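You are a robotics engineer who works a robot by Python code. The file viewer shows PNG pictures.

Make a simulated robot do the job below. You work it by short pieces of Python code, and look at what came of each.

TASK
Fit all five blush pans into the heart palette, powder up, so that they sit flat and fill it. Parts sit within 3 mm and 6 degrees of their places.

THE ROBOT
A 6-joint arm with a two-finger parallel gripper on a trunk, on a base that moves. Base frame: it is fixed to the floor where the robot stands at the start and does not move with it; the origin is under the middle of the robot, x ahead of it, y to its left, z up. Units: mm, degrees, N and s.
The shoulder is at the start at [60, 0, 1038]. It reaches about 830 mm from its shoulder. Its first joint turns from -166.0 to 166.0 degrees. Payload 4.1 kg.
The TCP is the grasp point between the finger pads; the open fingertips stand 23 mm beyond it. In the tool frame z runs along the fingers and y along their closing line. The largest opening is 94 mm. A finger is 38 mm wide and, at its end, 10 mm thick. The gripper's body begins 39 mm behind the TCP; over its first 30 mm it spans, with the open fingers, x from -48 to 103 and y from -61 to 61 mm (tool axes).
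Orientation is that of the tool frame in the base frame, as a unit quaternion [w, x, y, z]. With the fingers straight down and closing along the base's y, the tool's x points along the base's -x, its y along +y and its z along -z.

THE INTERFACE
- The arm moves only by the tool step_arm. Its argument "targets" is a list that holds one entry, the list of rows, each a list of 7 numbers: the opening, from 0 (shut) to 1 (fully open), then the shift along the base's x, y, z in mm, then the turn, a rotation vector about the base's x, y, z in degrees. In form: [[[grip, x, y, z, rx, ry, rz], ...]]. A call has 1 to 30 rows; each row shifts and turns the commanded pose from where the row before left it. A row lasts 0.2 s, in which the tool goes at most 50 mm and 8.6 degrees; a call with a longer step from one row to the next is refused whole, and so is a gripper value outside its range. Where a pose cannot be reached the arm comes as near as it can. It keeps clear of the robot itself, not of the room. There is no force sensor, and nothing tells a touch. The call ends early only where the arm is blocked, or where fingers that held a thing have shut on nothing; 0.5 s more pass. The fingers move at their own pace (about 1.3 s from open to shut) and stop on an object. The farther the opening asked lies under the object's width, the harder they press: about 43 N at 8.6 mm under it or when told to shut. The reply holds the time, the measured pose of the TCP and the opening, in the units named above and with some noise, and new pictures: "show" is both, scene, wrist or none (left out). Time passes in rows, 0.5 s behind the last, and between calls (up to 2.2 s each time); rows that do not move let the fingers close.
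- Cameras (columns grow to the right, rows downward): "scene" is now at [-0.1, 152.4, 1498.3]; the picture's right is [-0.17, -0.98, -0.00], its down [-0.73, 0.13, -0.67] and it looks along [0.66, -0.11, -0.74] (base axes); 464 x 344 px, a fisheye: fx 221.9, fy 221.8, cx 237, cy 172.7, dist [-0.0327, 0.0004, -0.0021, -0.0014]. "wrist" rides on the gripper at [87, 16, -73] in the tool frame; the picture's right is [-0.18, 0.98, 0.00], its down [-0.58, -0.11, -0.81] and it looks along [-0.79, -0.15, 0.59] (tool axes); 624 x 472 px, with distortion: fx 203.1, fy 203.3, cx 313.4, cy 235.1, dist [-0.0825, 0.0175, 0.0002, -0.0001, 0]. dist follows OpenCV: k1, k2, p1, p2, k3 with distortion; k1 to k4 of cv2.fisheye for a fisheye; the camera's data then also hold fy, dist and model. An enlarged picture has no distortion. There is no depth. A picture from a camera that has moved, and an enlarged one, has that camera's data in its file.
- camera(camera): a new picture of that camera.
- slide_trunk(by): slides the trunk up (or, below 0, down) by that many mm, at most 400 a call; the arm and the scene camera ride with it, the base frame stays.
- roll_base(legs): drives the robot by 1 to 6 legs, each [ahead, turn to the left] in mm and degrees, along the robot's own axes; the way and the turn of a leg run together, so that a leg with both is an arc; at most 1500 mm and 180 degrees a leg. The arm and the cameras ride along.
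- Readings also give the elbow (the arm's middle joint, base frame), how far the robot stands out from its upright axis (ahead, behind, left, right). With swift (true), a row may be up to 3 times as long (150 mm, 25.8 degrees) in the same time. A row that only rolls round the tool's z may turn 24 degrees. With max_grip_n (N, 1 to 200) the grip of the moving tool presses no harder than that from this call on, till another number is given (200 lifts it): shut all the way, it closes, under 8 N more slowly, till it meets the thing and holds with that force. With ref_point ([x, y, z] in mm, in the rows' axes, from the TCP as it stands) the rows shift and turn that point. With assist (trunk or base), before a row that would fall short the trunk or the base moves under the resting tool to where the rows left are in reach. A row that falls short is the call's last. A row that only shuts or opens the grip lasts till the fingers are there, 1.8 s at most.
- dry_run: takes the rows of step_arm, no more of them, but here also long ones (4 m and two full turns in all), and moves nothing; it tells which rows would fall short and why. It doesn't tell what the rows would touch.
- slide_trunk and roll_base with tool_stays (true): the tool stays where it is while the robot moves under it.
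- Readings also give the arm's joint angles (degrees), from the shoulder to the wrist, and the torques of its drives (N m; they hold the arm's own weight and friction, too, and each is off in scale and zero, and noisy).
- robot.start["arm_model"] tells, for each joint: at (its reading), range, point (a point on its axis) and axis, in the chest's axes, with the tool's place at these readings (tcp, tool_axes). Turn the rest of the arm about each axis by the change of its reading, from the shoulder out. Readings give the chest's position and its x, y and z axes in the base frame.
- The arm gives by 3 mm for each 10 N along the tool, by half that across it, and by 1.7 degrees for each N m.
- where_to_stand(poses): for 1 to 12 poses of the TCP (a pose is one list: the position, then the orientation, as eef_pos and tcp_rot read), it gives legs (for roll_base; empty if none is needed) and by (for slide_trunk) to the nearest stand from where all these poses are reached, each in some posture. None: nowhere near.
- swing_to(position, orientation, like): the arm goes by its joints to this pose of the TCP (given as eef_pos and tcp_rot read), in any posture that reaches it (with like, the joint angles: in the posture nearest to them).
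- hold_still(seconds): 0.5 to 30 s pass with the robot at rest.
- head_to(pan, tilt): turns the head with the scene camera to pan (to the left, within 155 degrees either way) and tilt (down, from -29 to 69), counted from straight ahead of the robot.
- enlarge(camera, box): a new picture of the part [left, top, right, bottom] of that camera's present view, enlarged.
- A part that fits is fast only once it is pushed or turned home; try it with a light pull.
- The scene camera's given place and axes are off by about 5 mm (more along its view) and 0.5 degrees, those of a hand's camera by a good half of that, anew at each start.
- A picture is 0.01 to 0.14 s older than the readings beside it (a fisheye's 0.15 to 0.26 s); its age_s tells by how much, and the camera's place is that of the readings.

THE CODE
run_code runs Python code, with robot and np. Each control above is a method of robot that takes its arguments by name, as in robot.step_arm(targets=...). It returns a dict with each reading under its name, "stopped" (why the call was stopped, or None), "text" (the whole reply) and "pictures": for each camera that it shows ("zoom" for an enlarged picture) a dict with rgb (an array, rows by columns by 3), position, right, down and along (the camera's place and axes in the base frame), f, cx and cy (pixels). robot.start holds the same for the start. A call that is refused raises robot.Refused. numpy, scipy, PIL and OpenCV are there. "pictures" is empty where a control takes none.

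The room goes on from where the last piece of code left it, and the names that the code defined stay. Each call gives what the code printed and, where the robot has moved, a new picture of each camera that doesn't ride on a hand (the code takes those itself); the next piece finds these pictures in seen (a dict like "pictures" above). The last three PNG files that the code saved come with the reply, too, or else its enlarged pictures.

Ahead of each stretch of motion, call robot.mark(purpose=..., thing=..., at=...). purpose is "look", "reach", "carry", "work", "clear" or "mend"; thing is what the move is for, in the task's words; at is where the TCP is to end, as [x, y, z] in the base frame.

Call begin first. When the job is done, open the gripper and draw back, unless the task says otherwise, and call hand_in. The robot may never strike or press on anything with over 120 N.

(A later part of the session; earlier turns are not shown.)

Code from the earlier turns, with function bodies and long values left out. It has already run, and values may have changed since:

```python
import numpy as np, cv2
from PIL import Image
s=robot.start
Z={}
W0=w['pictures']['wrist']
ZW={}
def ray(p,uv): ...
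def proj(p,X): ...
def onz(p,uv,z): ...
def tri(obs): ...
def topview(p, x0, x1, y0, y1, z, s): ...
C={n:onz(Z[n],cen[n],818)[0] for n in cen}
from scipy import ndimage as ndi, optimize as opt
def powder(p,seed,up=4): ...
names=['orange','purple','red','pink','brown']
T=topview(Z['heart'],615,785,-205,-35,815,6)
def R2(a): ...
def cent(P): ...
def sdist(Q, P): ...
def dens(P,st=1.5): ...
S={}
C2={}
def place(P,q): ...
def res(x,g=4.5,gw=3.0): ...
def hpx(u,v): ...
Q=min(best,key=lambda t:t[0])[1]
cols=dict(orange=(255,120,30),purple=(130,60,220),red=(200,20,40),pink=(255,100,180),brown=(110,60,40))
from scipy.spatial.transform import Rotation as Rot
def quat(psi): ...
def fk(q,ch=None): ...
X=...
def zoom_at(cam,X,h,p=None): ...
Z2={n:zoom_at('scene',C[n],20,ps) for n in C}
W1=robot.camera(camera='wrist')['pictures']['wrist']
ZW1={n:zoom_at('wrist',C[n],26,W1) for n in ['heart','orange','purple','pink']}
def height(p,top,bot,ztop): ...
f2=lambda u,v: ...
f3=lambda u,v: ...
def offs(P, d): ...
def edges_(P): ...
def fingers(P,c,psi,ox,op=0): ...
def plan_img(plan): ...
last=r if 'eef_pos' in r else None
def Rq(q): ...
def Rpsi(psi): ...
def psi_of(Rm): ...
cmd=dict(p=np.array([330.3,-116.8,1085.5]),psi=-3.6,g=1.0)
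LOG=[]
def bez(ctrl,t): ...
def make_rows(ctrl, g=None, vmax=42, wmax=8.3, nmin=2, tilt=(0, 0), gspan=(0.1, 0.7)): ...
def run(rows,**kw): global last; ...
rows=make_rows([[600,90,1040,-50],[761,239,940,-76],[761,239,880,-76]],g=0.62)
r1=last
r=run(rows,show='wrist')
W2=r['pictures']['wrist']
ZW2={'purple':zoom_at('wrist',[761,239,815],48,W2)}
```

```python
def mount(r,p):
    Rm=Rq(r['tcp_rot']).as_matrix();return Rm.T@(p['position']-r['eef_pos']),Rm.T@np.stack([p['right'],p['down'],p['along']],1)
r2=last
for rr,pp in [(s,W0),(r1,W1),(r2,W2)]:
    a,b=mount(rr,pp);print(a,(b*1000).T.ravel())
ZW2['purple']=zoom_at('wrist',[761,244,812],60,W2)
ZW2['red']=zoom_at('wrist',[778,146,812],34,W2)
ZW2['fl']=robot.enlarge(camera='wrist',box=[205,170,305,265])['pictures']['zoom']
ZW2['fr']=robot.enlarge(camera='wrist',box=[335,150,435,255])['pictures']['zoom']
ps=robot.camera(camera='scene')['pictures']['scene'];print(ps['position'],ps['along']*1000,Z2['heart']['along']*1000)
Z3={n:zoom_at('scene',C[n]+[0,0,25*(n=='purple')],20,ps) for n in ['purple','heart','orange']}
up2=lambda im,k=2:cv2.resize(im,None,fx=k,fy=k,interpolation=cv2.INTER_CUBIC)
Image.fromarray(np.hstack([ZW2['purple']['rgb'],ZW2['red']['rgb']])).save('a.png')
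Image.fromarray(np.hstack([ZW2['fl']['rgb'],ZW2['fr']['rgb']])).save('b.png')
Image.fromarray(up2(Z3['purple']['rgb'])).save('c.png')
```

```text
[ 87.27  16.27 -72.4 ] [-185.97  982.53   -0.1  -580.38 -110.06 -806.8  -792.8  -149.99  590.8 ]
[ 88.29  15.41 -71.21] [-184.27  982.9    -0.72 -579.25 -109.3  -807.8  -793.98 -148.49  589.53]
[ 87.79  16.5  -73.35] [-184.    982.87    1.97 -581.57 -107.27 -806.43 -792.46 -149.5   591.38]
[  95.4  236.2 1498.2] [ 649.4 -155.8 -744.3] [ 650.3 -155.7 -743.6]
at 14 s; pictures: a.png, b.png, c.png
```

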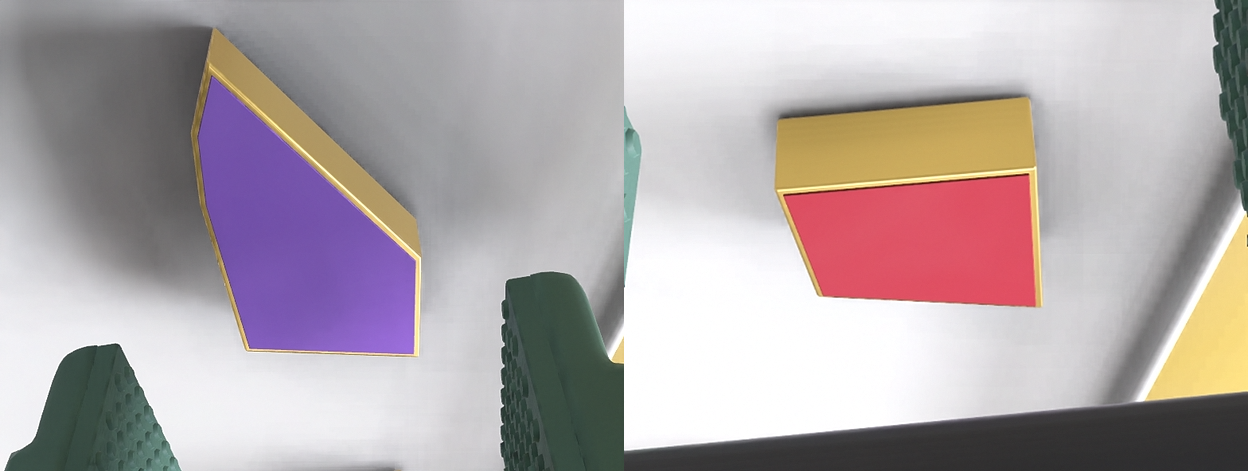

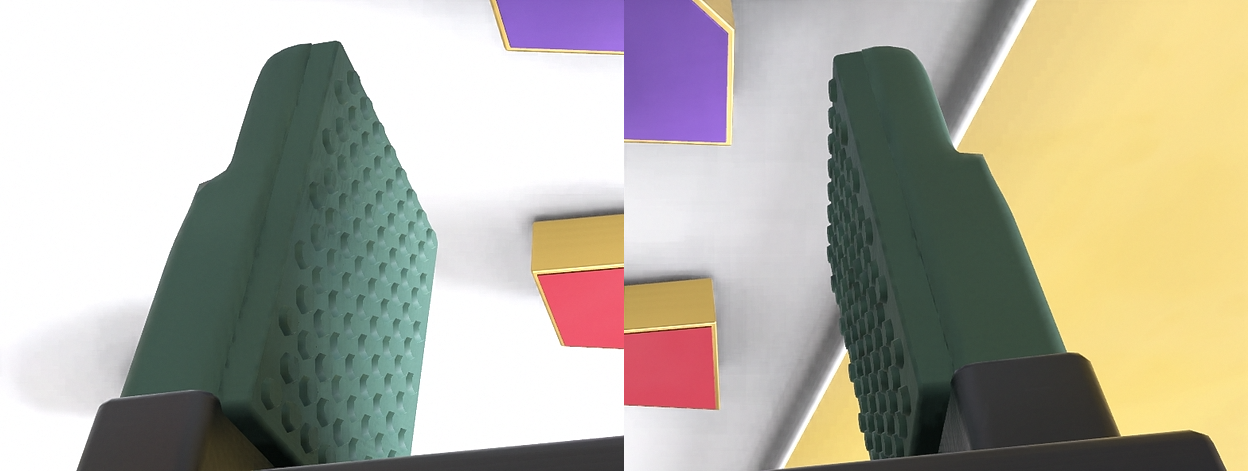

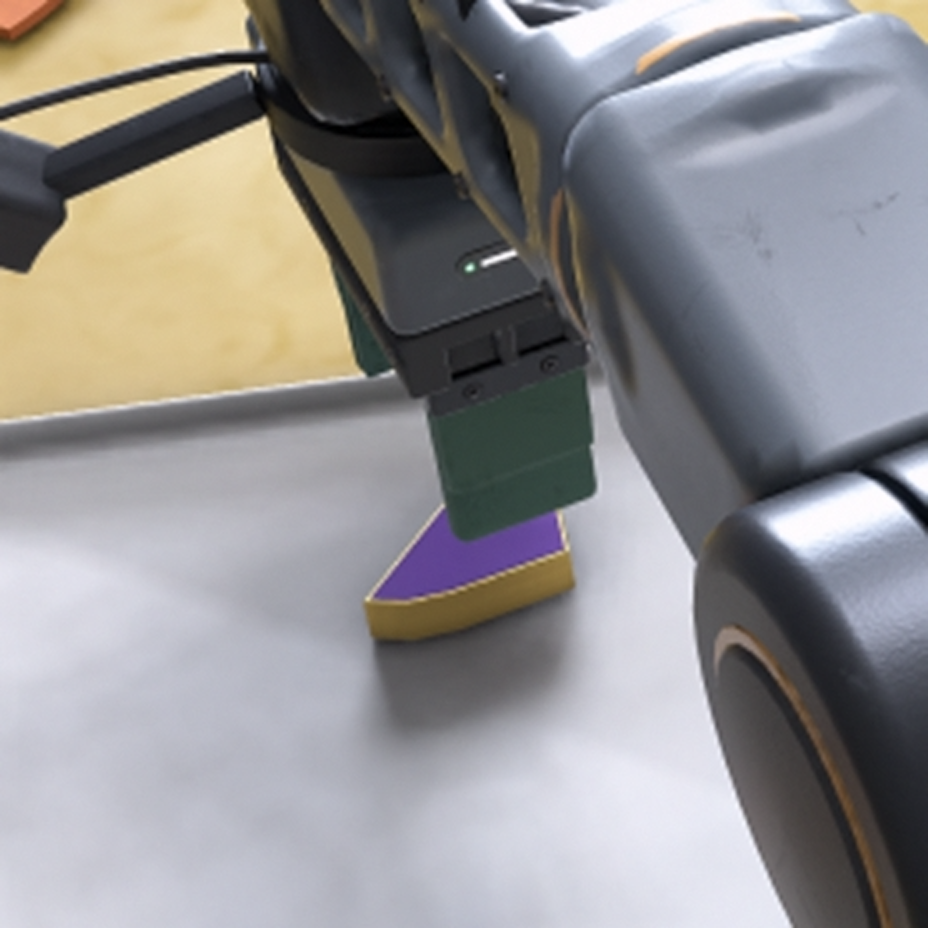

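```python
lib=r'''
MT=np.array([87.45,16.1,-72.6])
_b=np.array([[-184.7,982.8,0.4],[-580.4,-108.9,-807.0],[-793.1,-149.3,590.6]]).T/1000
_u,_,_v=np.linalg.svd(_b);MR=_u@_v
def rv(v): return cv2.Rodrigues(np.radians(np.array(v,float)))[0]
def camR(p):
    u,_,v=np.linalg.svd(np.stack([p['right'],p['down'],p['along']],1));return u@v
def heart0(a):
    t=np.radians(np.arange(-90,91,20));t2=np.radians(np.arange(20,181,20))
    return np.vstack([[0,0],np.stack([a+a/2*np.cos(t),a/2+a/2*np.sin(t)],1),np.stack([a/2+a/2*np.cos(t2),a+a/2*np.sin(t2)],1)])-a/2
LINES=dict(red=[19,0,('rb',1),('rp',1)],brown=[0,1,2,3,4,('bo',1),('rb',-1)],orange=[5,6,7,8,9,('ok',1),('op',1),('bo',-1)],
  pink=[10,11,12,13,14,15,16,('kp',1),('ok',-1)],purple=[17,18,19,('rp',-1),('op',-1),('kp',-1)])
def cell(X,n,d):
    Hh=heart0(X['a'][0]);E=np.roll(Hh,-1,0)-Hh;E/=np.linalg.norm(E,axis=1)[:,None];N=np.stack([E[:,1],-E[:,0]],1);o=(N*Hh).sum(1)
    L=[]
    for l in LINES[n]:
        if isinstance(l,int): L.append([*N[l],-(o[l]-d)])
        else:
            an,of=X[l[0]];L.append([l[1]*np.cos(np.radians(an)),l[1]*np.sin(np.radians(an)),-(l[1]*of-d)])
    L=np.array(L);V=np.cross(np.roll(L,1,0),L);return V[:,:2]/V[:,2:]
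def loop(X,n,kind):
    if n=='heart':
        P=offs(heart0(X['a'][0]),X['c'][0]+(X['wall'][0] if kind=='out' else 0));z=-X['depth'][0] if kind=='floor' else 0
    else:
        P=cell(X,n,X['d'][0]-(0 if kind=='pow' else X['rim'][0]))-CEN[n];z={'pow':0,'bot':-X['h'][0],'top':-0.6}[kind]
    return np.c_[P,np.full(len(P),z)]
def vpose(X,v):
    k=X[v['cam']];e=X[v['stop']];Rc=v['R'];
    return v['p']['position']+Rc@k[:3]+e[:3], rv(e[3:])@Rc@rv(k[3:])
def vcam(X,v):
    t,Rc=vpose(X,v);p=dict(v['p']);p.update(position=t,right=Rc[:,0],down=Rc[:,1],along=Rc[:,2]);return p
def tool(X,stop):
    pos,Rc=STOPS[stop];e=X[stop];Rt=rv(e[3:])@Rc@MR.T;return pos+e[:3]-Rt@MT,Rt
FLIP=np.diag([-1.,1,-1])
def opose(X,key,v=None):
    q=X[key]
    if key.endswith('_hand'):
        t,Rt=tool(X,v['wstop']);Rt=Rt@FLIP
        return t+Rt@q[:3],Rt@rv([q[3],q[4],0])@rv([0,0,q[5]])
    z=X['zr'][0] if key.startswith('heart') else X['zt'][0] if '_tray' in key else X['zr'][0]-X['depth'][0]+X['h'][0]+X['dz'][0]
    return np.array([q[0],q[1],z]),rv([0,0,q[2]])
def wloop(X,key,kind,v=None):
    t,Ro=opose(X,key,v);return loop(X,key.split('_')[0],kind)@Ro.T+t
def blocked(Pw,o,N,D):
    # does the segment from the points to o cross the convex solid N x<=D
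    d=o-Pw;den=d@N.T;num=D-Pw@N.T
    with np.errstate(divide='ignore',invalid='ignore'): t=num/den
    lo=np.where(den<0,t,0).max(1).clip(0);hi=np.where(den>0,t,1).min(1).clip(None,1)
    return lo<hi
def box(lo,hi,t,Rt):
    N=np.vstack([Rt.T,-Rt.T]);return N,np.r_[hi,-np.array(lo)]+N@t
def prism(X,key,v,m=0.4):
    t,Ro=opose(X,key,v);P=loop(X,key.split('_')[0],'top')[:,:2];E=np.roll(P,-1,0)-P;E/=np.linalg.norm(E,axis=1)[:,None]
    N=np.stack([E[:,1],-E[:,0],0*E[:,0]],1);D=(N[:,:2]*P).sum(1)+m
    N=np.vstack([N,[0,0,1],[0,0,-1]]);D=np.r_[D,m,X['h'][0]+m];N=N@Ro.T;return N,D+N@t
def visible(X,v,key,kind,Pw,o):
    ok=np.ones(len(Pw),bool)
    if v.get('wstop'):
        t,Rt=tool(X,v['wstop']);w=OPEN[v['wstop']]/2
        for lo,hi in [([-21,w-1.5,-40],[21,w+13,25]),([-21,-w-13,-40],[21,-w+1.5,25]),([-21,w,-40],[21,w+18,12]),([-21,-w-18,-40],[21,-w,12]),([-26,w,-40],[26,w+24,-18]),([-26,-w-24,-40],[26,-w,-18]),([-32,-64,-200],[32,64,-36])]:
            ok&=~blocked(Pw,o,*box(lo,hi,t,Rt))
    for k in v['keys']+v.get('occ',[]):
        if k!=key and not k.startswith('heart'): ok&=~blocked(Pw,o,*prism(X,k,v))
        if k.startswith('heart') and kind in('floor','bot') and '_tray' not in key:
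            zr=X['zr'][0];Pi=Pw+(o-Pw)*((zr-Pw[:,2])/(o[2]-Pw[:,2]))[:,None]
            ok&=(Pw[:,2]>zr)|(sdist(Pi[:,:2],wloop(X,k,'in')[:,:2])<-1.0)
    return ok
def measure(X,v,rmm,step=6,only=None):
    p=vcam(X,v);o=p['position']
    if 'lab' not in v: v['lab']=cv2.GaussianBlur(p['rgb'].astype(np.float32),(0,0),0.6)
    im=v['lab'];hh,ww=im.shape[:2];obs=[ob for ob in v.get('obs',[]) if only and ob[0] not in only]
    for key in v['keys']:
        if only and key not in only: continue
        for kind in (['in','out','floor'] if key.startswith('heart') else ['pow','bot']):
            if kind=='bot' and v['cam']=='scene': continue
            L=wloop(X,key,kind,v);I=[];UV=[]
            for i in range(len(L)):
                a,b=L[i],L[(i+1)%len(L)]
                if min((a-o)@p['along'],(b-o)@p['along'])<10: continue
                ua,ub=proj(p,[a,b]);ln=np.linalg.norm(ub-ua);lm=np.linalg.norm(b-a)
                e=(b-a)/lm;nw=np.array([e[1],-e[0],0]);face=nw@(o-a)/abs((o-a)[2])
                if kind=='bot' and face<0.2: continue
                if kind=='out' and face>-0.03 and (v['cam']=='scene' or face<0.2): continue
                if kind=='in' and -0.3<face<0.03: continue
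                mg=max(3/ln,1.0/lm)
                if mg>=0.5: continue
                ts=np.linspace(mg,1-mg,max(2,int(min(ln/step,lm/1.5))));Pw=a+ts[:,None]*(b-a)
                uv=proj(p,Pw);tt=(ub-ua)/ln;nn=np.array([tt[1],-tt[0]])
                sc=(proj(p,Pw+nw*0.1)-uv)@nn*10
                if sc.mean()<0: nn=-nn
                rp=max(2.0,rmm*abs(sc).mean())
                ok=visible(X,v,key,kind,Pw,o)&(uv[:,0]>rp+3)&(uv[:,0]<ww-rp-4)&(uv[:,1]>rp+3)&(uv[:,1]<hh-rp-4)
                if not ok.any(): continue
                uv=uv[ok];ss=np.arange(-rp-1.5,rp+1.51,0.25)
                pr=0
                for dt in(-1.5,0,1.5):
                    G=(uv[:,None]+ss[None,:,None]*nn+dt*tt).astype(np.float32);pr=pr+cv2.remap(im,G[...,0],G[...,1],cv2.INTER_CUBIC)/3
                g=np.gradient(pr,axis=1)*4
                if kind=='pow':
                    dirc=DIRC[key.split('_')[0]];g=g@(np.array(dirc)/np.linalg.norm(dirc))
                else: g=np.linalg.norm(g,axis=2)
                g=ndi.gaussian_filter1d(g,1.2,axis=1)
                for j in range(len(uv)):
                    gg=g[j];pk=np.where((gg[1:-1]>gg[:-2])&(gg[1:-1]>=gg[2:])&(gg[1:-1]>max(5,0.45*gg.max())))[0]+1
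                    pk=pk[np.abs(ss[pk])<=rp]
                    if not len(pk): continue
                    k=pk[0] if kind=='pow' else pk[gg[pk].argmax()]
                    sft=ss[k]+0.125*(gg[k-1]-gg[k+1])/(gg[k-1]-2*gg[k]+gg[k+1])
                    I.append(i);UV.append(uv[j]+sft*nn)
            if I: obs.append((key,kind,np.array(I),np.array(UV)))
    v['obs']=obs
DIRC=dict(purple=(0.5,0.6,-0.6),red=(0,1,0),orange=(-0.4,1,0),pink=(0,0.7,-0.7),brown=(0.6,0.8,-0.2))
def vres(X,v,split=False):
    p=vcam(X,v);out=[]
    for key,kind,I,UV in v.get('obs',[]):
        U=proj(p,wloop(X,key,kind,v));A=U[I];E=np.roll(U,-1,0)[I]-A;E/=np.linalg.norm(E,axis=1)[:,None]
        r=(UV-A)[:,1]*E[:,0]-(UV-A)[:,0]*E[:,1]
        if kind=='pow': r=r-X['bias'][int(v['cam']=='wrist')]
        out.append(r)
    return out if split else (np.concatenate(out) if out else np.zeros(0))
def pres(X):
    out=[]
    for v,fn,uv,sg in PTS: out.append((proj(vcam(X,v),fn(X,v))[0]-uv)/sg)
    return np.concatenate(out) if out else np.zeros(0)
def rob(r,c=0.6): return np.sign(r)*c*np.sqrt(np.log1p((r/c)**2))
def solve(free,views,c=0.6,it=6,pts=True,sig=1.2):
    idx=[(k,i) for k in free for i in range(len(X[k]))]
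    def uses(v,k): return not(k in STOPK or '_' in k or k in('wrist','scene')) or k in v['keys'] or k in(v['cam'],v['stop'],v.get('wstop'))
    for _ in range(it):
        r0=[vres(X,v) for v in views];p0=pres(X) if pts else np.zeros(0)
        J=[]
        for k,i in idx:
            X[k][i]+=1e-3
            J.append(np.concatenate([(vres(X,v)-r)*1e3 if uses(v,k) else 0*r for v,r in zip(views,r0)]+[(pres(X)-p0)*1e3 if pts else p0]))
            X[k][i]-=1e-3
        J=np.array(J).T;r=np.concatenate(r0+[np.zeros(0)]);w=np.r_[1/(1+(r/c)**2)/sig**2,np.ones(len(p0))];r=np.r_[r,p0]
        pw=np.array([1/PS[k][i]**2 for k,i in idx]);pr=np.array([X[k][i]-PM[k][i] for k,i in idx])
        A=J.T@(J*w[:,None])+np.diag(pw);dx=-np.linalg.solve(A,J.T@(w*r)+pw*pr)
        for (k,i),d in zip(idx,dx): X[k][i]+=d
        if np.abs(dx).max()<0.004: break
    sd=np.sqrt(np.diag(np.linalg.inv(A)));o={}
    for (k,i),d in zip(idx,sd): o.setdefault(k,[]).append(d)
    return {k:np.array(a) for k,a in o.items()}
def par(k,m,sd):
    X[k]=np.array(m,float).ravel().copy();PM[k]=X[k].copy();PS[k]=np.ones(len(X[k]))*sd
def addview(p,cam,n,keys,opening=None,occ=[]):
    st=cam[0]+str(n)
    if st not in X: par(st,np.zeros(6),[.2,.2,.2,.03,.03,.03]);STOPK.add(st)
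    if cam=='wrist': STOPS[st]=(p['position'],camR(p))
    if opening is not None: OPEN['w'+str(n)]=opening
    v=dict(p=p,R=camR(p),cam=cam,stop=st,wstop='w'+str(n),keys=list(keys),occ=list(occ));V.append(v);return v
def draw(v,k=1.5,extra=[]):
    p=vcam(X,v);im=cv2.resize(p['rgb'],None,fx=k,fy=k,interpolation=cv2.INTER_CUBIC);f=lambda U:np.round(((U+.5)*k-.5)*16).astype(np.int32)
    for key in v['keys']:
        for kind in (['in','out','floor'] if key.startswith('heart') else ['pow','bot']):
            cv2.polylines(im,[f(proj(p,wloop(X,key,kind,v)))],True,(0,255,0) if kind in('in','out','pow') else (0,200,255),1,cv2.LINE_AA,4)
    for L in extra: cv2.polylines(im,[f(proj(p,L))],True,(255,255,0),1,cv2.LINE_AA,4)
    for key,kind,I,UV in v.get('obs',[]):
        for u in f(UV): cv2.circle(im,(int(u[0]),int(u[1])),20,(255,0,0),-1,cv2.LINE_AA,4)
    return im
def report(views):
    for v in views: print(v['stop'],[(o[0][:8],o[1],len(r),round(float(np.median(r)),2),round(float(np.median(np.abs(r))),2)) for o,r in zip(v.get('obs',[]),vres(X,v,True))])
'''
exec(lib)
X={};PM={};PS={};STOPS={};STOPK=set();OPEN={};V=[];PTS=[]
a0=73;th=41.8;hc=np.array([707,-181])+R2(th)@[a0/2,a0/2]
par('a',[a0],3);par('c',[.7],2);par('d',[2.1],2);par('rim',[1.0],.05);par('wall',[8],2);par('depth',[6],2);par('h',[15],2);par('zr',[815],10);par('zt',[818],10);par('dz',[0],.5);par('bias',[0,0],.3)
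par('wrist',np.zeros(6),[2,2,3,.25,.25,.25]);par('scene',np.zeros(6),[4,4,7,.4,.4,.4])
loc=lambda P:(np.array(P)-hc)@R2(th)
for k,(pa,pb,inside) in dict(rb=((600,410),(707,300),'red'),rp=((599,433),(698,612),'red'),bo=((323,120),(580,408),'brown'),ok=((270,445),(460,509),'orange'),op=((476,509),(579,434),'orange'),kp=((471,522),(423,800),'pink')).items():
    A,B=loc(hpx(*pa)),loc(hpx(*pb));e=(B-A)/np.linalg.norm(B-A);nn=np.array([e[1],-e[0]])
    if nn@(loc(Q[names.index(inside)][:2])-A)>0: nn=-nn
    par(k,[np.degrees(np.arctan2(nn[1],nn[0])),nn@A],3)
CEN={n:cent(cell(X,n,1)) for n in names}
par('heart_0',[*hc,th],20)
for i,n in enumerate(names): par(n+'_tray',[*C2[n],th-Q[i][2]],20)
K=lambda n:'heart_0' if n=='heart' else n+'_tray'
vw={}
for n in ['heart','orange']: vw['w0',n]=addview(ZW[n],'wrist',0,[K(n)],94.4);vw['w1',n]=addview(ZW1[n],'wrist',1,[K(n)],94.4)
for n in ['purple','red']: vw['w2',n]=addview(ZW2[n],'wrist',2,[K(n)],57.6)
for n in ['fl','fr']: vw['w0',n]=addview(ZW[n],'wrist',0,[]);vw['w2',n]=addview(ZW2[n],'wrist',2,[])
for n in C: vw['s0',n]=addview(Z[n],'scene',0,[K(n)]);vw['s1',n]=addview(Z2[n],'scene',1,[K(n)])
for n in Z3: vw['s2',n]=addview(Z3[n],'scene',2,[K(n)])
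# coarse start from centroids and picked corners
def cfn(key): return lambda X,v:np.r_[cent(wloop(X,key,'pow',v)[:,:2]-X[key][:2])+X[key][:2],X['zt'][0]]
def cent(P):
    P=np.array(P,float);B=np.roll(P,-1,0);c=P[:,0]*B[:,1]-P[:,1]*B[:,0];return ((P+B)*c[:,None]).sum(0)/(3*c.sum())
for (st,n),v in vw.items():
    if n in names and (st,n)!=('s2','purple'):
        seed=proj(v['p'],[*C2[n],819])[0];c=powder(v['p'],seed);cc=cent(onz(v['p'],c,818)[:,:2]);print(st,n,cc)
        PTS.append((v,cfn(K(n)),proj(v['p'],[*cc,818])[0],1.5))
hf=lambda i:(lambda X,v:wloop(X,'heart_0','in')[i])
PTS+=[(vw['s0','heart'],hf(0),(1265-928,685-464),1.5),(vw['w0','heart'],hf(0),(170,289),1.5),(vw['s0','heart'],hf(10),(1091-928,706-464),1.5),(vw['w0','heart'],hf(10),(413,273),1.5),
 (vw['w1','heart'],hf(10),f2(695,317),1.5),(vw['s1','heart'],hf(10),f3(154,420),1.5),(vw['w1','heart'],hf(0),f2(33,391),1.5),(vw['s1','heart'],hf(0),f3(690,344),1.5)]
free=['wrist','scene','zr','zt','heart_0']+[n+'_tray' for n in names]+sorted(STOPK)
sd=solve(free,[])
for k in free: print(k,X[k],sd[k])
print(pres(X)*1.5)
```

```text
w0 orange [588.52 359.13]
w1 orange [589.25 358.71]
w2 purple [760.35 243.55]
w2 red [775.58 151.67]
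s0 orange [593.04 357.61]
s1 orange [589.38 360.  ]
s0 purple [763.4  236.74]
s1 purple [760.88 239.43]
s0 red [779.45 144.48]
s1 red [777.42 146.88]
s0 pink [752.27  21.71]
s1 pink [750.49  23.57]
s0 brown [673.01  94.88]
s1 brown [670.56  96.65]
s2 orange [593.11 357.21]
wrist [ 0.39  0.06 -1.52  0.04  0.04  0.09] [1.58 1.83 2.11 0.19 0.15 0.14]
scene [-0.45  0.59  0.81 -0.13 -0.3   0.07] [3.25 3.35 3.99 0.22 0.19 0.19]
zr [808.4] [2.83]
zt [817.33] [2.5]
heart_0 [ 710.65 -124.72   42.1 ] [2.45 1.21 0.47]
orange_tray [590.55 363.35 -22.71] [ 1.69  2.15 20.  ]
purple_tray [760.8  243.97  13.68] [ 1.43  1.57 20.  ]
red_tray [776.31 151.12 190.63] [ 1.25  1.63 20.  ]
pink_tray [ 749.37   28.66 -116.2 ] [ 1.65  1.53 20.  ]
brown_tray [670.13 101.14 212.32] [ 1.57  1.56 20.  ]
s0 [-0.02  0.06  0.01  0.01  0.    0.03] [0.2  0.2  0.2  0.03 0.02 0.03]
s1 [ 0.08 -0.13  0.02 -0.02 -0.02 -0.04] [0.2  0.19 0.2  0.03 0.02 0.03]
s2 [-0.06  0.07 -0.03  0.02  0.02  0.02] [0.2  0.2  0.2  0.03 0.03 0.03]
w0 [ 0.01 -0.08  0.01 -0.01 -0.   -0.02] [0.19 0.19 0.19 0.03 0.03 0.03]
w1 [-0.01  0.08  0.01  0.01  0.    0.02] [0.19 0.19 0.19 0.03 0.03 0.03]
w2 [ 0.01 -0.   -0.01  0.   -0.    0.  ] [0.2  0.2  0.2  0.03 0.03 0.03]
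[-0.09  0.19  0.28  0.12 -0.15  0.34  0.2  -0.37 -0.18  1.39  1.94 -3.28 -1.48  0.68  0.43 -1.17 -0.27  0.92  1.2  -0.18 -0.26  0.37  0.25 -0.39
 -0.18  0.96  0.14 -0.89 -1.4   2.06  1.51  0.6  -2.02  1.38 -0.95 -4.65  0.19 -1.06  0.38 -1.28 -1.02  1.91  0.58  0.96  0.06  1.82]
at 14 s; pictures: none, as the robot has not moved
```

```python
for zz_ in [Z2,Z3]:
    p=zz_['orange'];c=powder(p,proj(p,[*C2['orange'],819])[0]);print((cent(c)-[p['cx'],p['cy']])/p['f']*1000,p['position'],p['right']*1000,p['down']*1000,p['along']*1000)
for k in STOPK: PS[k]=np.array([.6,.6,.6,.12,.12,.12])
lib=lib.replace("[.2,.2,.2,.03,.03,.03]","[.6,.6,.6,.12,.12,.12]");exec(lib)
sd=solve(free,[])
PTS0=PTS;PTS=[]
shape=['a','c','d','wall','depth','h','bias','rb','rp','bo','ok','op','kp']
import time;t0=time.time()
VV=[v for v in V if v['keys']]
for rmm,c,fr in [(2.5,3,free),(1.5,1.5,free+shape),(1.0,0.8,free+shape),(0.7,0.6,free+shape)]:
    for v in VV: measure(X,v,rmm)
    sd=solve(fr,VV,c=c,it=4)
print(time.time()-t0)
for k in free+shape: print(k,X[k],sd[k])
report(VV)
Image.fromarray(np.hstack([draw(vw['w1','heart'],1.3),draw(vw['w2','purple'],1.3)])).save('a.png')
Image.fromarray(np.hstack([draw(vw['s1',n],3)[300:1100,300:1100] for n in ['heart','pink']])).save('b.png')
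```

```text
[-291.33  147.66] [  93.6  236.2 1498.3] [-235.4 -971.9   -2.4] [-722.3  176.6 -668.6] [ 650.3 -155.7 -743.6]
[-288.27  143.76] [  95.4  236.2 1498.2] [-235.5 -971.9   -2. ] [-723.1  176.6 -667.8] [ 649.4 -155.8 -744.3]
3.480255126953125
wrist [-0.18  0.76  2.05  0.02  0.13 -0.06] [1.41 1.72 2.06 0.09 0.12 0.11]
scene [-0.18 -0.41  0.18 -0.25 -0.16  0.28] [2.36 2.15 3.3  0.13 0.14 0.13]
zr [813.32] [2.17]
zt [816.1] [2.08]
heart_0 [ 704.39 -125.28   41.5 ] [1.1  0.79 0.16]
orange_tray [591.77 362.21 -22.84] [1.66 1.9  0.44]
purple_tray [759.84 240.16  13.37] [1.34 1.51 0.25]
red_tray [776.64 148.8  190.58] [1.19 1.27 0.24]
pink_tray [ 748.54   26.3  -116.42] [1.02 1.16 0.63]
brown_tray [669.38  98.64 212.48] [1.12 1.22 0.46]
s0 [-0.58  0.21  0.16 -0.02  0.02  0.08] [0.5  0.56 0.51 0.07 0.07 0.07]
s1 [ 1.56 -0.61 -0.81  0.04 -0.03 -0.14] [0.5  0.55 0.5  0.07 0.07 0.07]
s2 [-0.99  0.37  0.66  0.01  0.02  0.05] [0.51 0.55 0.51 0.07 0.07 0.07]
w0 [ 0.26  0.22 -0.03 -0.03 -0.04 -0.02] [0.54 0.53 0.52 0.08 0.08 0.08]
w1 [-0.18 -0.18  0.22  0.08  0.05 -0.01] [0.52 0.51 0.48 0.08 0.08 0.08]
w2 [-0.06 -0.03 -0.18 -0.02  0.03  0.06] [0.59 0.59 0.54 0.1  0.11 0.1 ]
a [72.17] [0.35]
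c [0.49] [0.18]
d [1.48] [0.12]
wall [7.67] [0.07]
depth [6.8] [0.09]
h [14.47] [0.08]
bias [-0.33  0.42] [0.12 0.18]
rb [4.15 1.43] [0.37 0.17]
rp [77.55 -5.42] [0.31 0.14]
bo [90.07 -6.67] [0.43 0.29]
ok [119.08  14.5 ] [0.52 0.32]
op [175.09  -2.34] [0.44 0.11]
kp [-141.98  -14.67] [0.22 0.21]
w0 [('heart_0', 'in', 40, 0.27, 0.36), ('heart_0', 'out', 49, -0.13, 0.15), ('heart_0', 'floor', 3, -1.01, 1.01)]
w1 [('heart_0', 'in', 122, 0.16, 0.26), ('heart_0', 'out', 137, -0.07, 0.41), ('heart_0', 'floor', 69, -0.28, 0.33)]
w0 [('orange_t', 'pow', 102, 0.12, 0.13), ('orange_t', 'bot', 53, -0.15, 0.15)]
w1 [('orange_t', 'pow', 117, 0.07, 0.14), ('orange_t', 'bot', 45, -0.01, 0.16)]
w2 [('purple_t', 'pow', 105, -0.08, 0.1), ('purple_t', 'bot', 33, 0.2, 0.2)]
w2 [('red_tray', 'pow', 87, 0.02, 0.08), ('red_tray', 'bot', 26, 0.08, 0.08)]
s0 [('orange_t', 'pow', 50, -0.01, 0.14)]
s1 [('orange_t', 'pow', 57, -0.11, 0.26)]
s0 [('purple_t', 'pow', 38, 0.0, 0.13)]
s1 [('purple_t', 'pow', 41, 0.15, 0.18)]
s0 [('red_tray', 'pow', 29, -0.38, 0.38)]
s1 [('red_tray', 'pow', 33, -0.05, 0.33)]
s0 [('pink_tra', 'pow', 35, 0.04, 0.19)]
s1 [('pink_tra', 'pow', 40, 0.09, 0.27)]
s0 [('brown_tr', 'pow', 41, 0.07, 0.19)]
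s1 [('brown_tr', 'pow', 45, 0.18, 0.22)]
s0 [('heart_0', 'in', 78, -0.23, 0.3), ('heart_0', 'out', 44, 0.03, 0.07), ('heart_0', 'floor', 34, 0.05, 0.11)]
s1 [('heart_0', 'in', 82, 0.07, 0.45), ('heart_0', 'out', 46, 0.23, 0.24), ('heart_0', 'floor', 35, 0.31, 0.33)]
s2 [('purple_t', 'pow', 25, 0.06, 0.16)]
s2 [('heart_0', 'in', 82, -0.26, 0.31), ('heart_0', 'out', 46, 0.02, 0.06), ('heart_0', 'floor', 35, 0.11, 0.15)]
s2 [('orange_t', 'pow', 57, -0.07, 0.14)]
at 14 s; pictures: a.png, b.png
```

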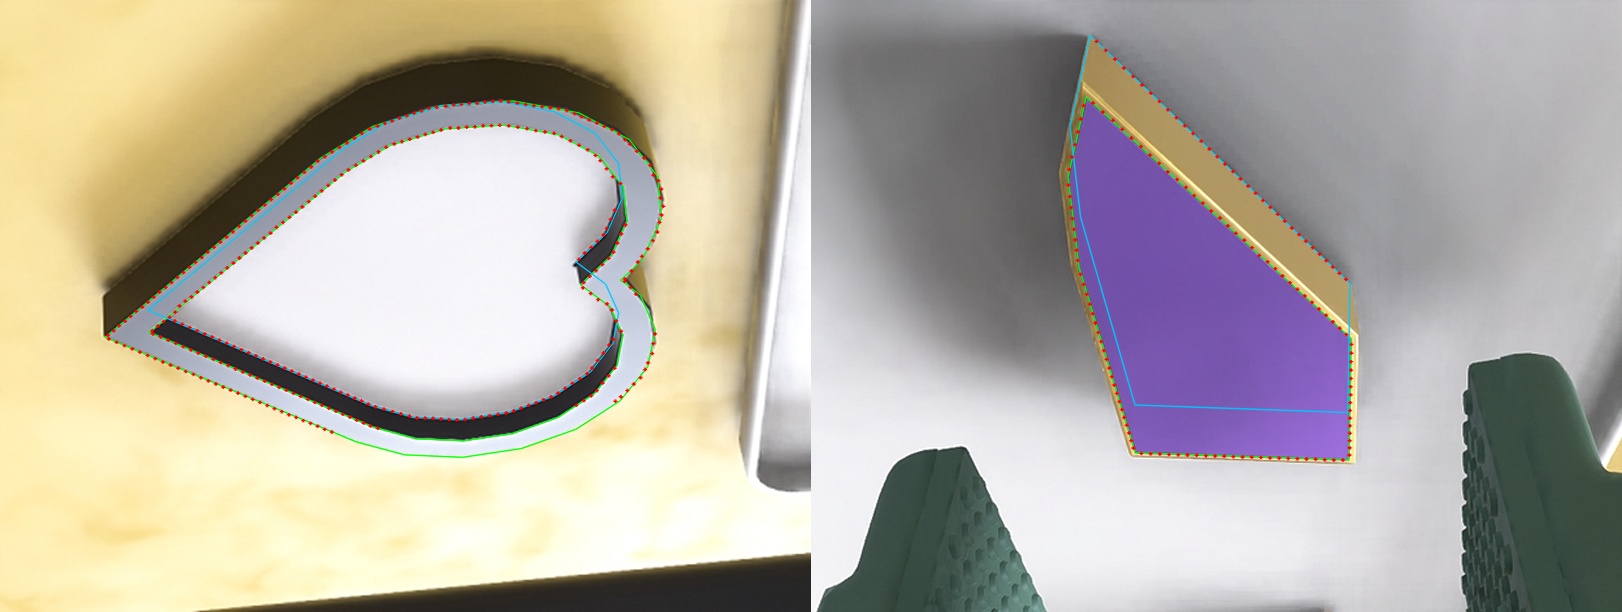

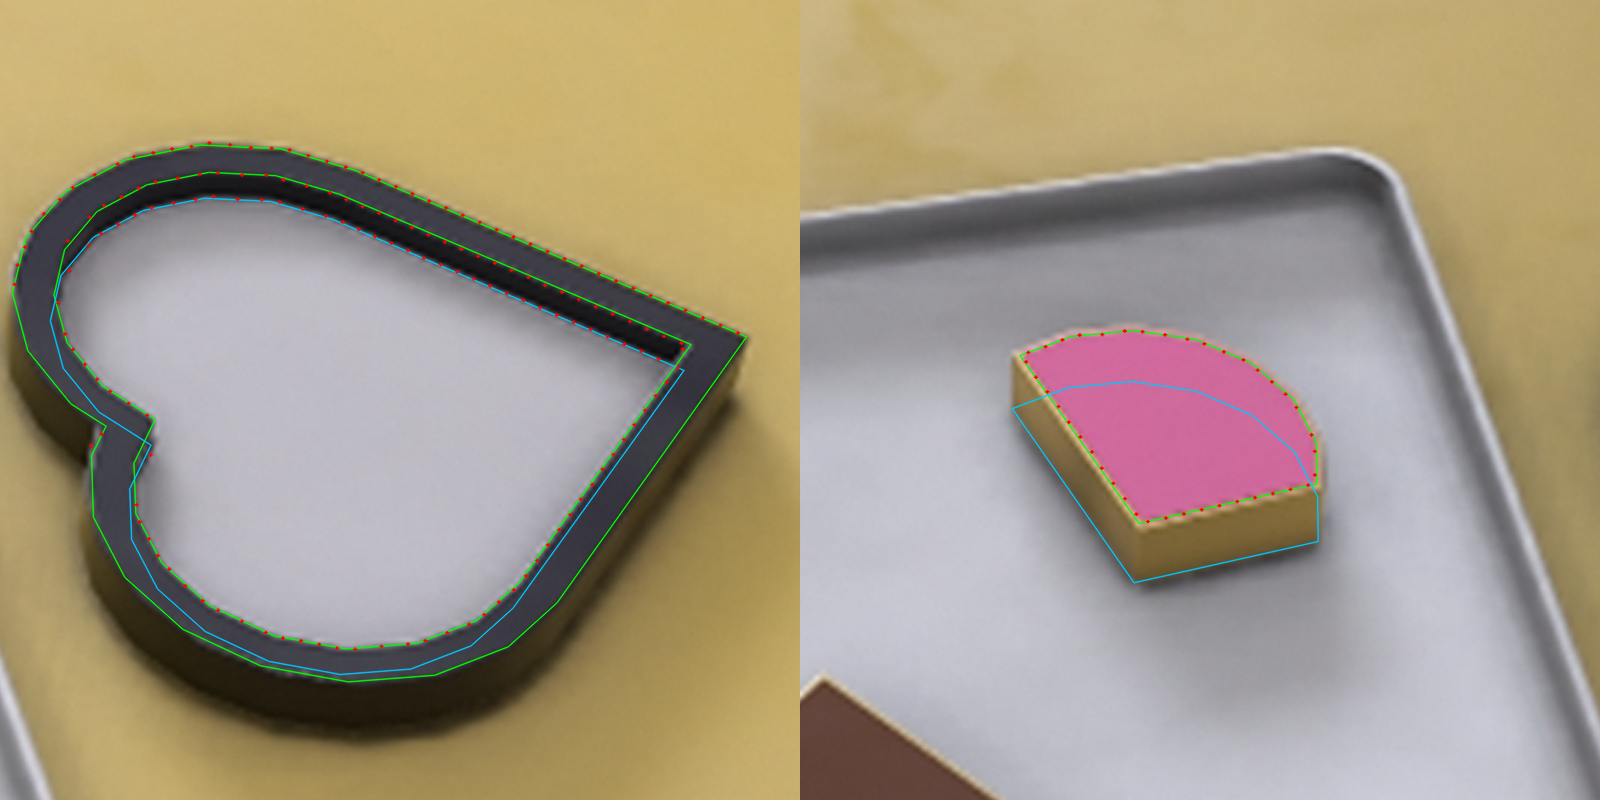

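```python
par('fing',[18.6,22.7,0.8,-22],[.5,.35,.5,3]);par('dop',[0,0],.25)
def ff(sx,sy,top=False):
    def fn(X,v):
        t,Rt=tool(X,v['wstop']);f=X['fing'];w=OPEN[v['wstop']]+(X['dop'][int(v['wstop']=='w2')] if v['wstop'] in('w0','w2') else 0)
        return t+Rt@[sx*f[0],sy*(w/2+f[2]),f[3] if top else f[1]]
    return fn
crops=[]
FP=[(vw['w0','fl'],ff(1,-1),(328.5,58.5)),(vw['w0','fl'],ff(-1,-1),(432.5,220)),(vw['w0','fr'],ff(1,1),(784.5-624,61)),
    (vw['w2','fl'],ff(1,-1),(340,41)),(vw['w2','fl'],ff(-1,-1),(438,236)),(vw['w2','fr'],ff(1,1),(834-624,56))]
for v,fn,uv in FP:
    c=cv2.getRectSubPix(v['p']['rgb'],(51,51),uv);c=up2(c,8);cv2.drawMarker(c,(204,204),(255,0,0),cv2.MARKER_CROSS,20,1);crops.append(c)
Image.fromarray(np.vstack([np.hstack(crops[:3]),np.hstack(crops[3:])])).save('a.png')
PTS=[(v,fn,uv,1.0) for v,fn,uv in FP]
for k in STOPK: PS[k]=np.array([.3,.3,.3,.05,.05,.05])
PS['s1']=np.array([3,3,.6,.2,.2,.2]);PS['w1']=np.array([1.5,1.5,.6,.15,.15,.15])
fr=free+shape+['fing','dop']
sd=solve(fr,VV)
for k in fr: print(k,X[k],sd[k])
print(pres(X))
t,Rt=tool(X,'w2');print(t,psi_of(Rt),np.degrees(Rt[:2,2]))
```

```text
wrist [-1.19  2.63 -0.74  0.06  0.13  0.05] [0.16 0.38 0.96 0.08 0.06 0.06]
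scene [-2.47 -0.7  -5.3  -0.26 -0.09  0.3 ] [1.88 1.71 1.78 0.11 0.11 0.07]
zr [814.89] [1.01]
zt [818.79] [0.77]
heart_0 [ 703.98 -125.45   41.39] [0.94 0.43 0.1 ]
orange_tray [590.98 363.54 -22.9 ] [0.58 0.79 0.42]
purple_tray [758.99 240.98  13.29] [0.35 0.65 0.2 ]
red_tray [775.67 149.24 190.39] [0.35 0.61 0.17]
pink_tray [ 747.38   26.75 -116.44] [0.47 0.62 0.61]
brown_tray [668.38  99.35 212.5 ] [0.44 0.59 0.43]
s0 [ 0.03  0.   -0.04 -0.    0.    0.01] [0.28 0.29 0.28 0.04 0.04 0.04]
s1 [ 5.81 -1.07 -0.09  0.04  0.14 -0.21] [0.83 1.27 0.54 0.07 0.06 0.06]
s2 [-0.09  0.03  0.07  0.01 -0.01 -0.  ] [0.28 0.29 0.28 0.04 0.04 0.04]
w0 [-0.05  0.11 -0.03 -0.01  0.01  0.04] [0.29 0.29 0.28 0.05 0.04 0.04]
w1 [-0.68  0.12  0.32  0.07  0.08  0.03] [0.76 0.7  0.45 0.06 0.07 0.07]
w2 [ 0.08 -0.13 -0.07 -0.01  0.01  0.01] [0.3  0.3  0.28 0.05 0.05 0.05]
a [72.16] [0.28]
c [0.64] [0.18]
d [1.43] [0.12]
wall [7.71] [0.06]
depth [6.81] [0.09]
h [14.54] [0.06]
bias [-0.41  0.47] [0.12 0.18]
rb [4.22 1.39] [0.37 0.17]
rp [77.46 -5.51] [0.3  0.13]
bo [89.97 -6.61] [0.42 0.28]
ok [119.04  14.51] [0.52 0.31]
op [175.1   -2.34] [0.43 0.11]
kp [-142.02  -14.61] [0.22 0.2 ]
fing [ 18.42  22.79   1.09 -22.  ] [0.16 0.35 0.29 3.  ]
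dop [-0.19  0.22] [0.23 0.21]
[ 0.04 -0.82 -0.88 -1.17  0.52  0.63  0.94 -0.94 -0.76  1.81 -0.53  0.45]
[763.14 237.95 877.91] -75.97335492745752 [0.38 0.1 ]
at 14 s; pictures: a.png
```

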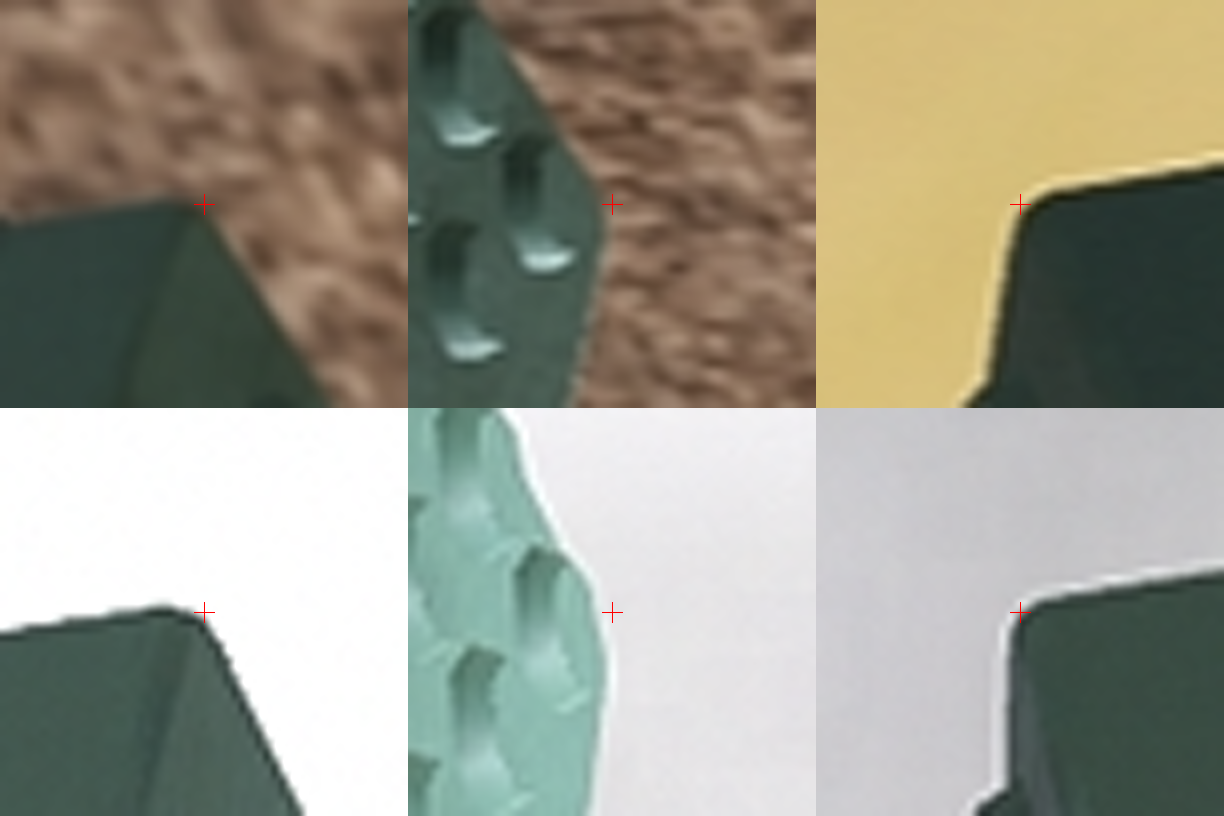

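```python
def grasp_pose(n,psil,ox=0,depth=5.7,key=None):
    key=key or n+'_tray';psi=X[key][2]+psil
    P=wloop(X,key,'top')[:,:2];t,w,F=fingers(P,X[key][:2],psi,ox)
    return np.r_[t,opose(X,key)[0][2]-depth+X['fing'][1]],psi,w
NS=[2]
def cur(): return tool(X,'w%d'%NS[0])
def wrap(a): return (a+180)%360-180
def tilt_fix(Rt): return (-np.degrees(Rt[1,2]),np.degrees(Rt[0,2]))
def shots(targets,keys,occ=[],new=True):
    # targets: list of (point, half size px)
    if new: NS[0]+=1
    p=robot.camera(camera='wrist')['pictures']['wrist'];out=[]
    for Pw,h in targets:
        zz=zoom_at('wrist',Pw,h,p);out.append(addview(zz,'wrist',NS[0],keys,last['opening'],occ))
    FULL[NS[0]]=p
    t,Rt=cur();print('stop',NS[0],'tool',t,round(psi_of(Rt),2),np.degrees(Rt[:2,2]),'off',t-cmd['p'],round(wrap(psi_of(Rt)-cmd['psi']),2))
    return out
FULL={}
gp,gpsi,w=grasp_pose('purple',-90);print(gp,gpsi,w)
t,Rt=cur();tgt=cmd['p']+gp-t;tpsi=cmd['psi']+wrap(gpsi-psi_of(Rt))
robot.mark(purpose='reach',thing='purple blush pan',at=[float(v) for v in gp])
r=run(make_rows([[*(tgt+[0,0,25]),tpsi],[*tgt,tpsi]],vmax=14,tilt=tilt_fix(Rt)))
vs=shots([([759,246,815],78)],['purple_tray'])+shots([([776,149,812],34)],['red_tray'],occ=['purple_tray'],new=False)
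def refine(vs,fr,sched=((2.0,4),(1.0,1.5),(0.6,0.6))):
    for rmm,c in sched:
        for v in vs: measure(X,v,rmm)
        sd=solve(fr,vs,c=c,it=5,pts=False)
    return sd
refine(vs,['w3']);report(vs);print(X['w3'])
Image.fromarray(np.hstack([draw(v,1.3) for v in vs])).save('a.png')
```

```text
[762.1  241.72 835.87] -76.71227900600363 39.171950027331896
n 5 cmd [759.96 242.76 837.96] -76.74 meas [762.4, 242.0, 836.5] -76.6 tilt [0.39 0.13] open 57.6 stopped None 
  q [-18.0, 80.4, 0.0, 24.6, 0.1, 75.3, 90.8] tq [-0.25, -20.72, -0.44, -6.73, -0.06, -0.07, 0.11] chest [72.3, 84.6, 1041.3] t 15.0
stop 3 tool [763.4  242.3  837.03] -76.49 [0.49 0.07] off [ 3.44 -0.46 -0.93] 0.25
stop 3 tool [763.4  242.3  837.03] -76.49 [0.49 0.07] off [ 3.44 -0.46 -0.93] 0.25
w3 []
w3 []
[0. 0. 0. 0. 0. 0.]
at 15 s; pictures: scene, a.png
```

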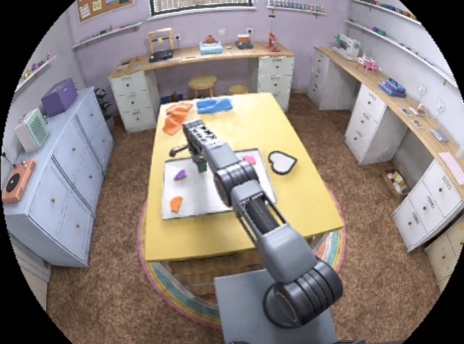

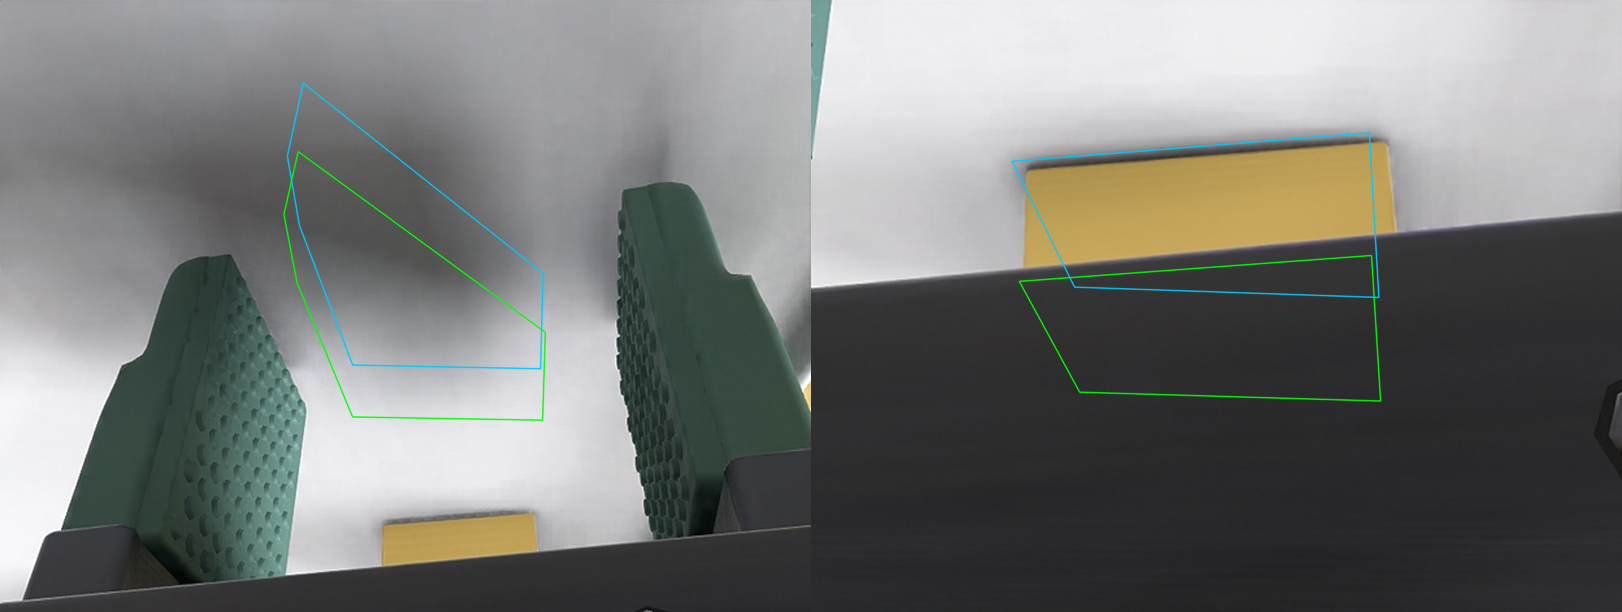

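```python
ps=robot.camera(camera='scene')['pictures']['scene']
Pp=onz(ps,(180,174),818)[0];print(Pp)
Z4={n:zoom_at('scene',Pp if n=='purple' else C[n],20,ps) for n in ['purple','orange','pink','heart']}
ov=robot.enlarge(camera='scene',box=[150,125,310,230])['pictures']['zoom']
Image.fromarray(np.vstack([np.hstack([Z4[n]['rgb'] for n in ['purple','orange']]),np.hstack([Z4[n]['rgb'] for n in ['pink','heart']])])).save('a.png')
Image.fromarray(up2(ov['rgb'])).save('b.png')
pw=robot.camera(camera='wrist')['pictures']['wrist'];print(pw['position'],FULL[3]['position'])
Image.fromarray(up2(pw['rgb'])).save('c.png')
```

```text
[738.65 328.13 818.  ]
[758.  331.  909.7] [758.  331.  909.7]
at 15 s; pictures: a.png, b.png, c.png
```

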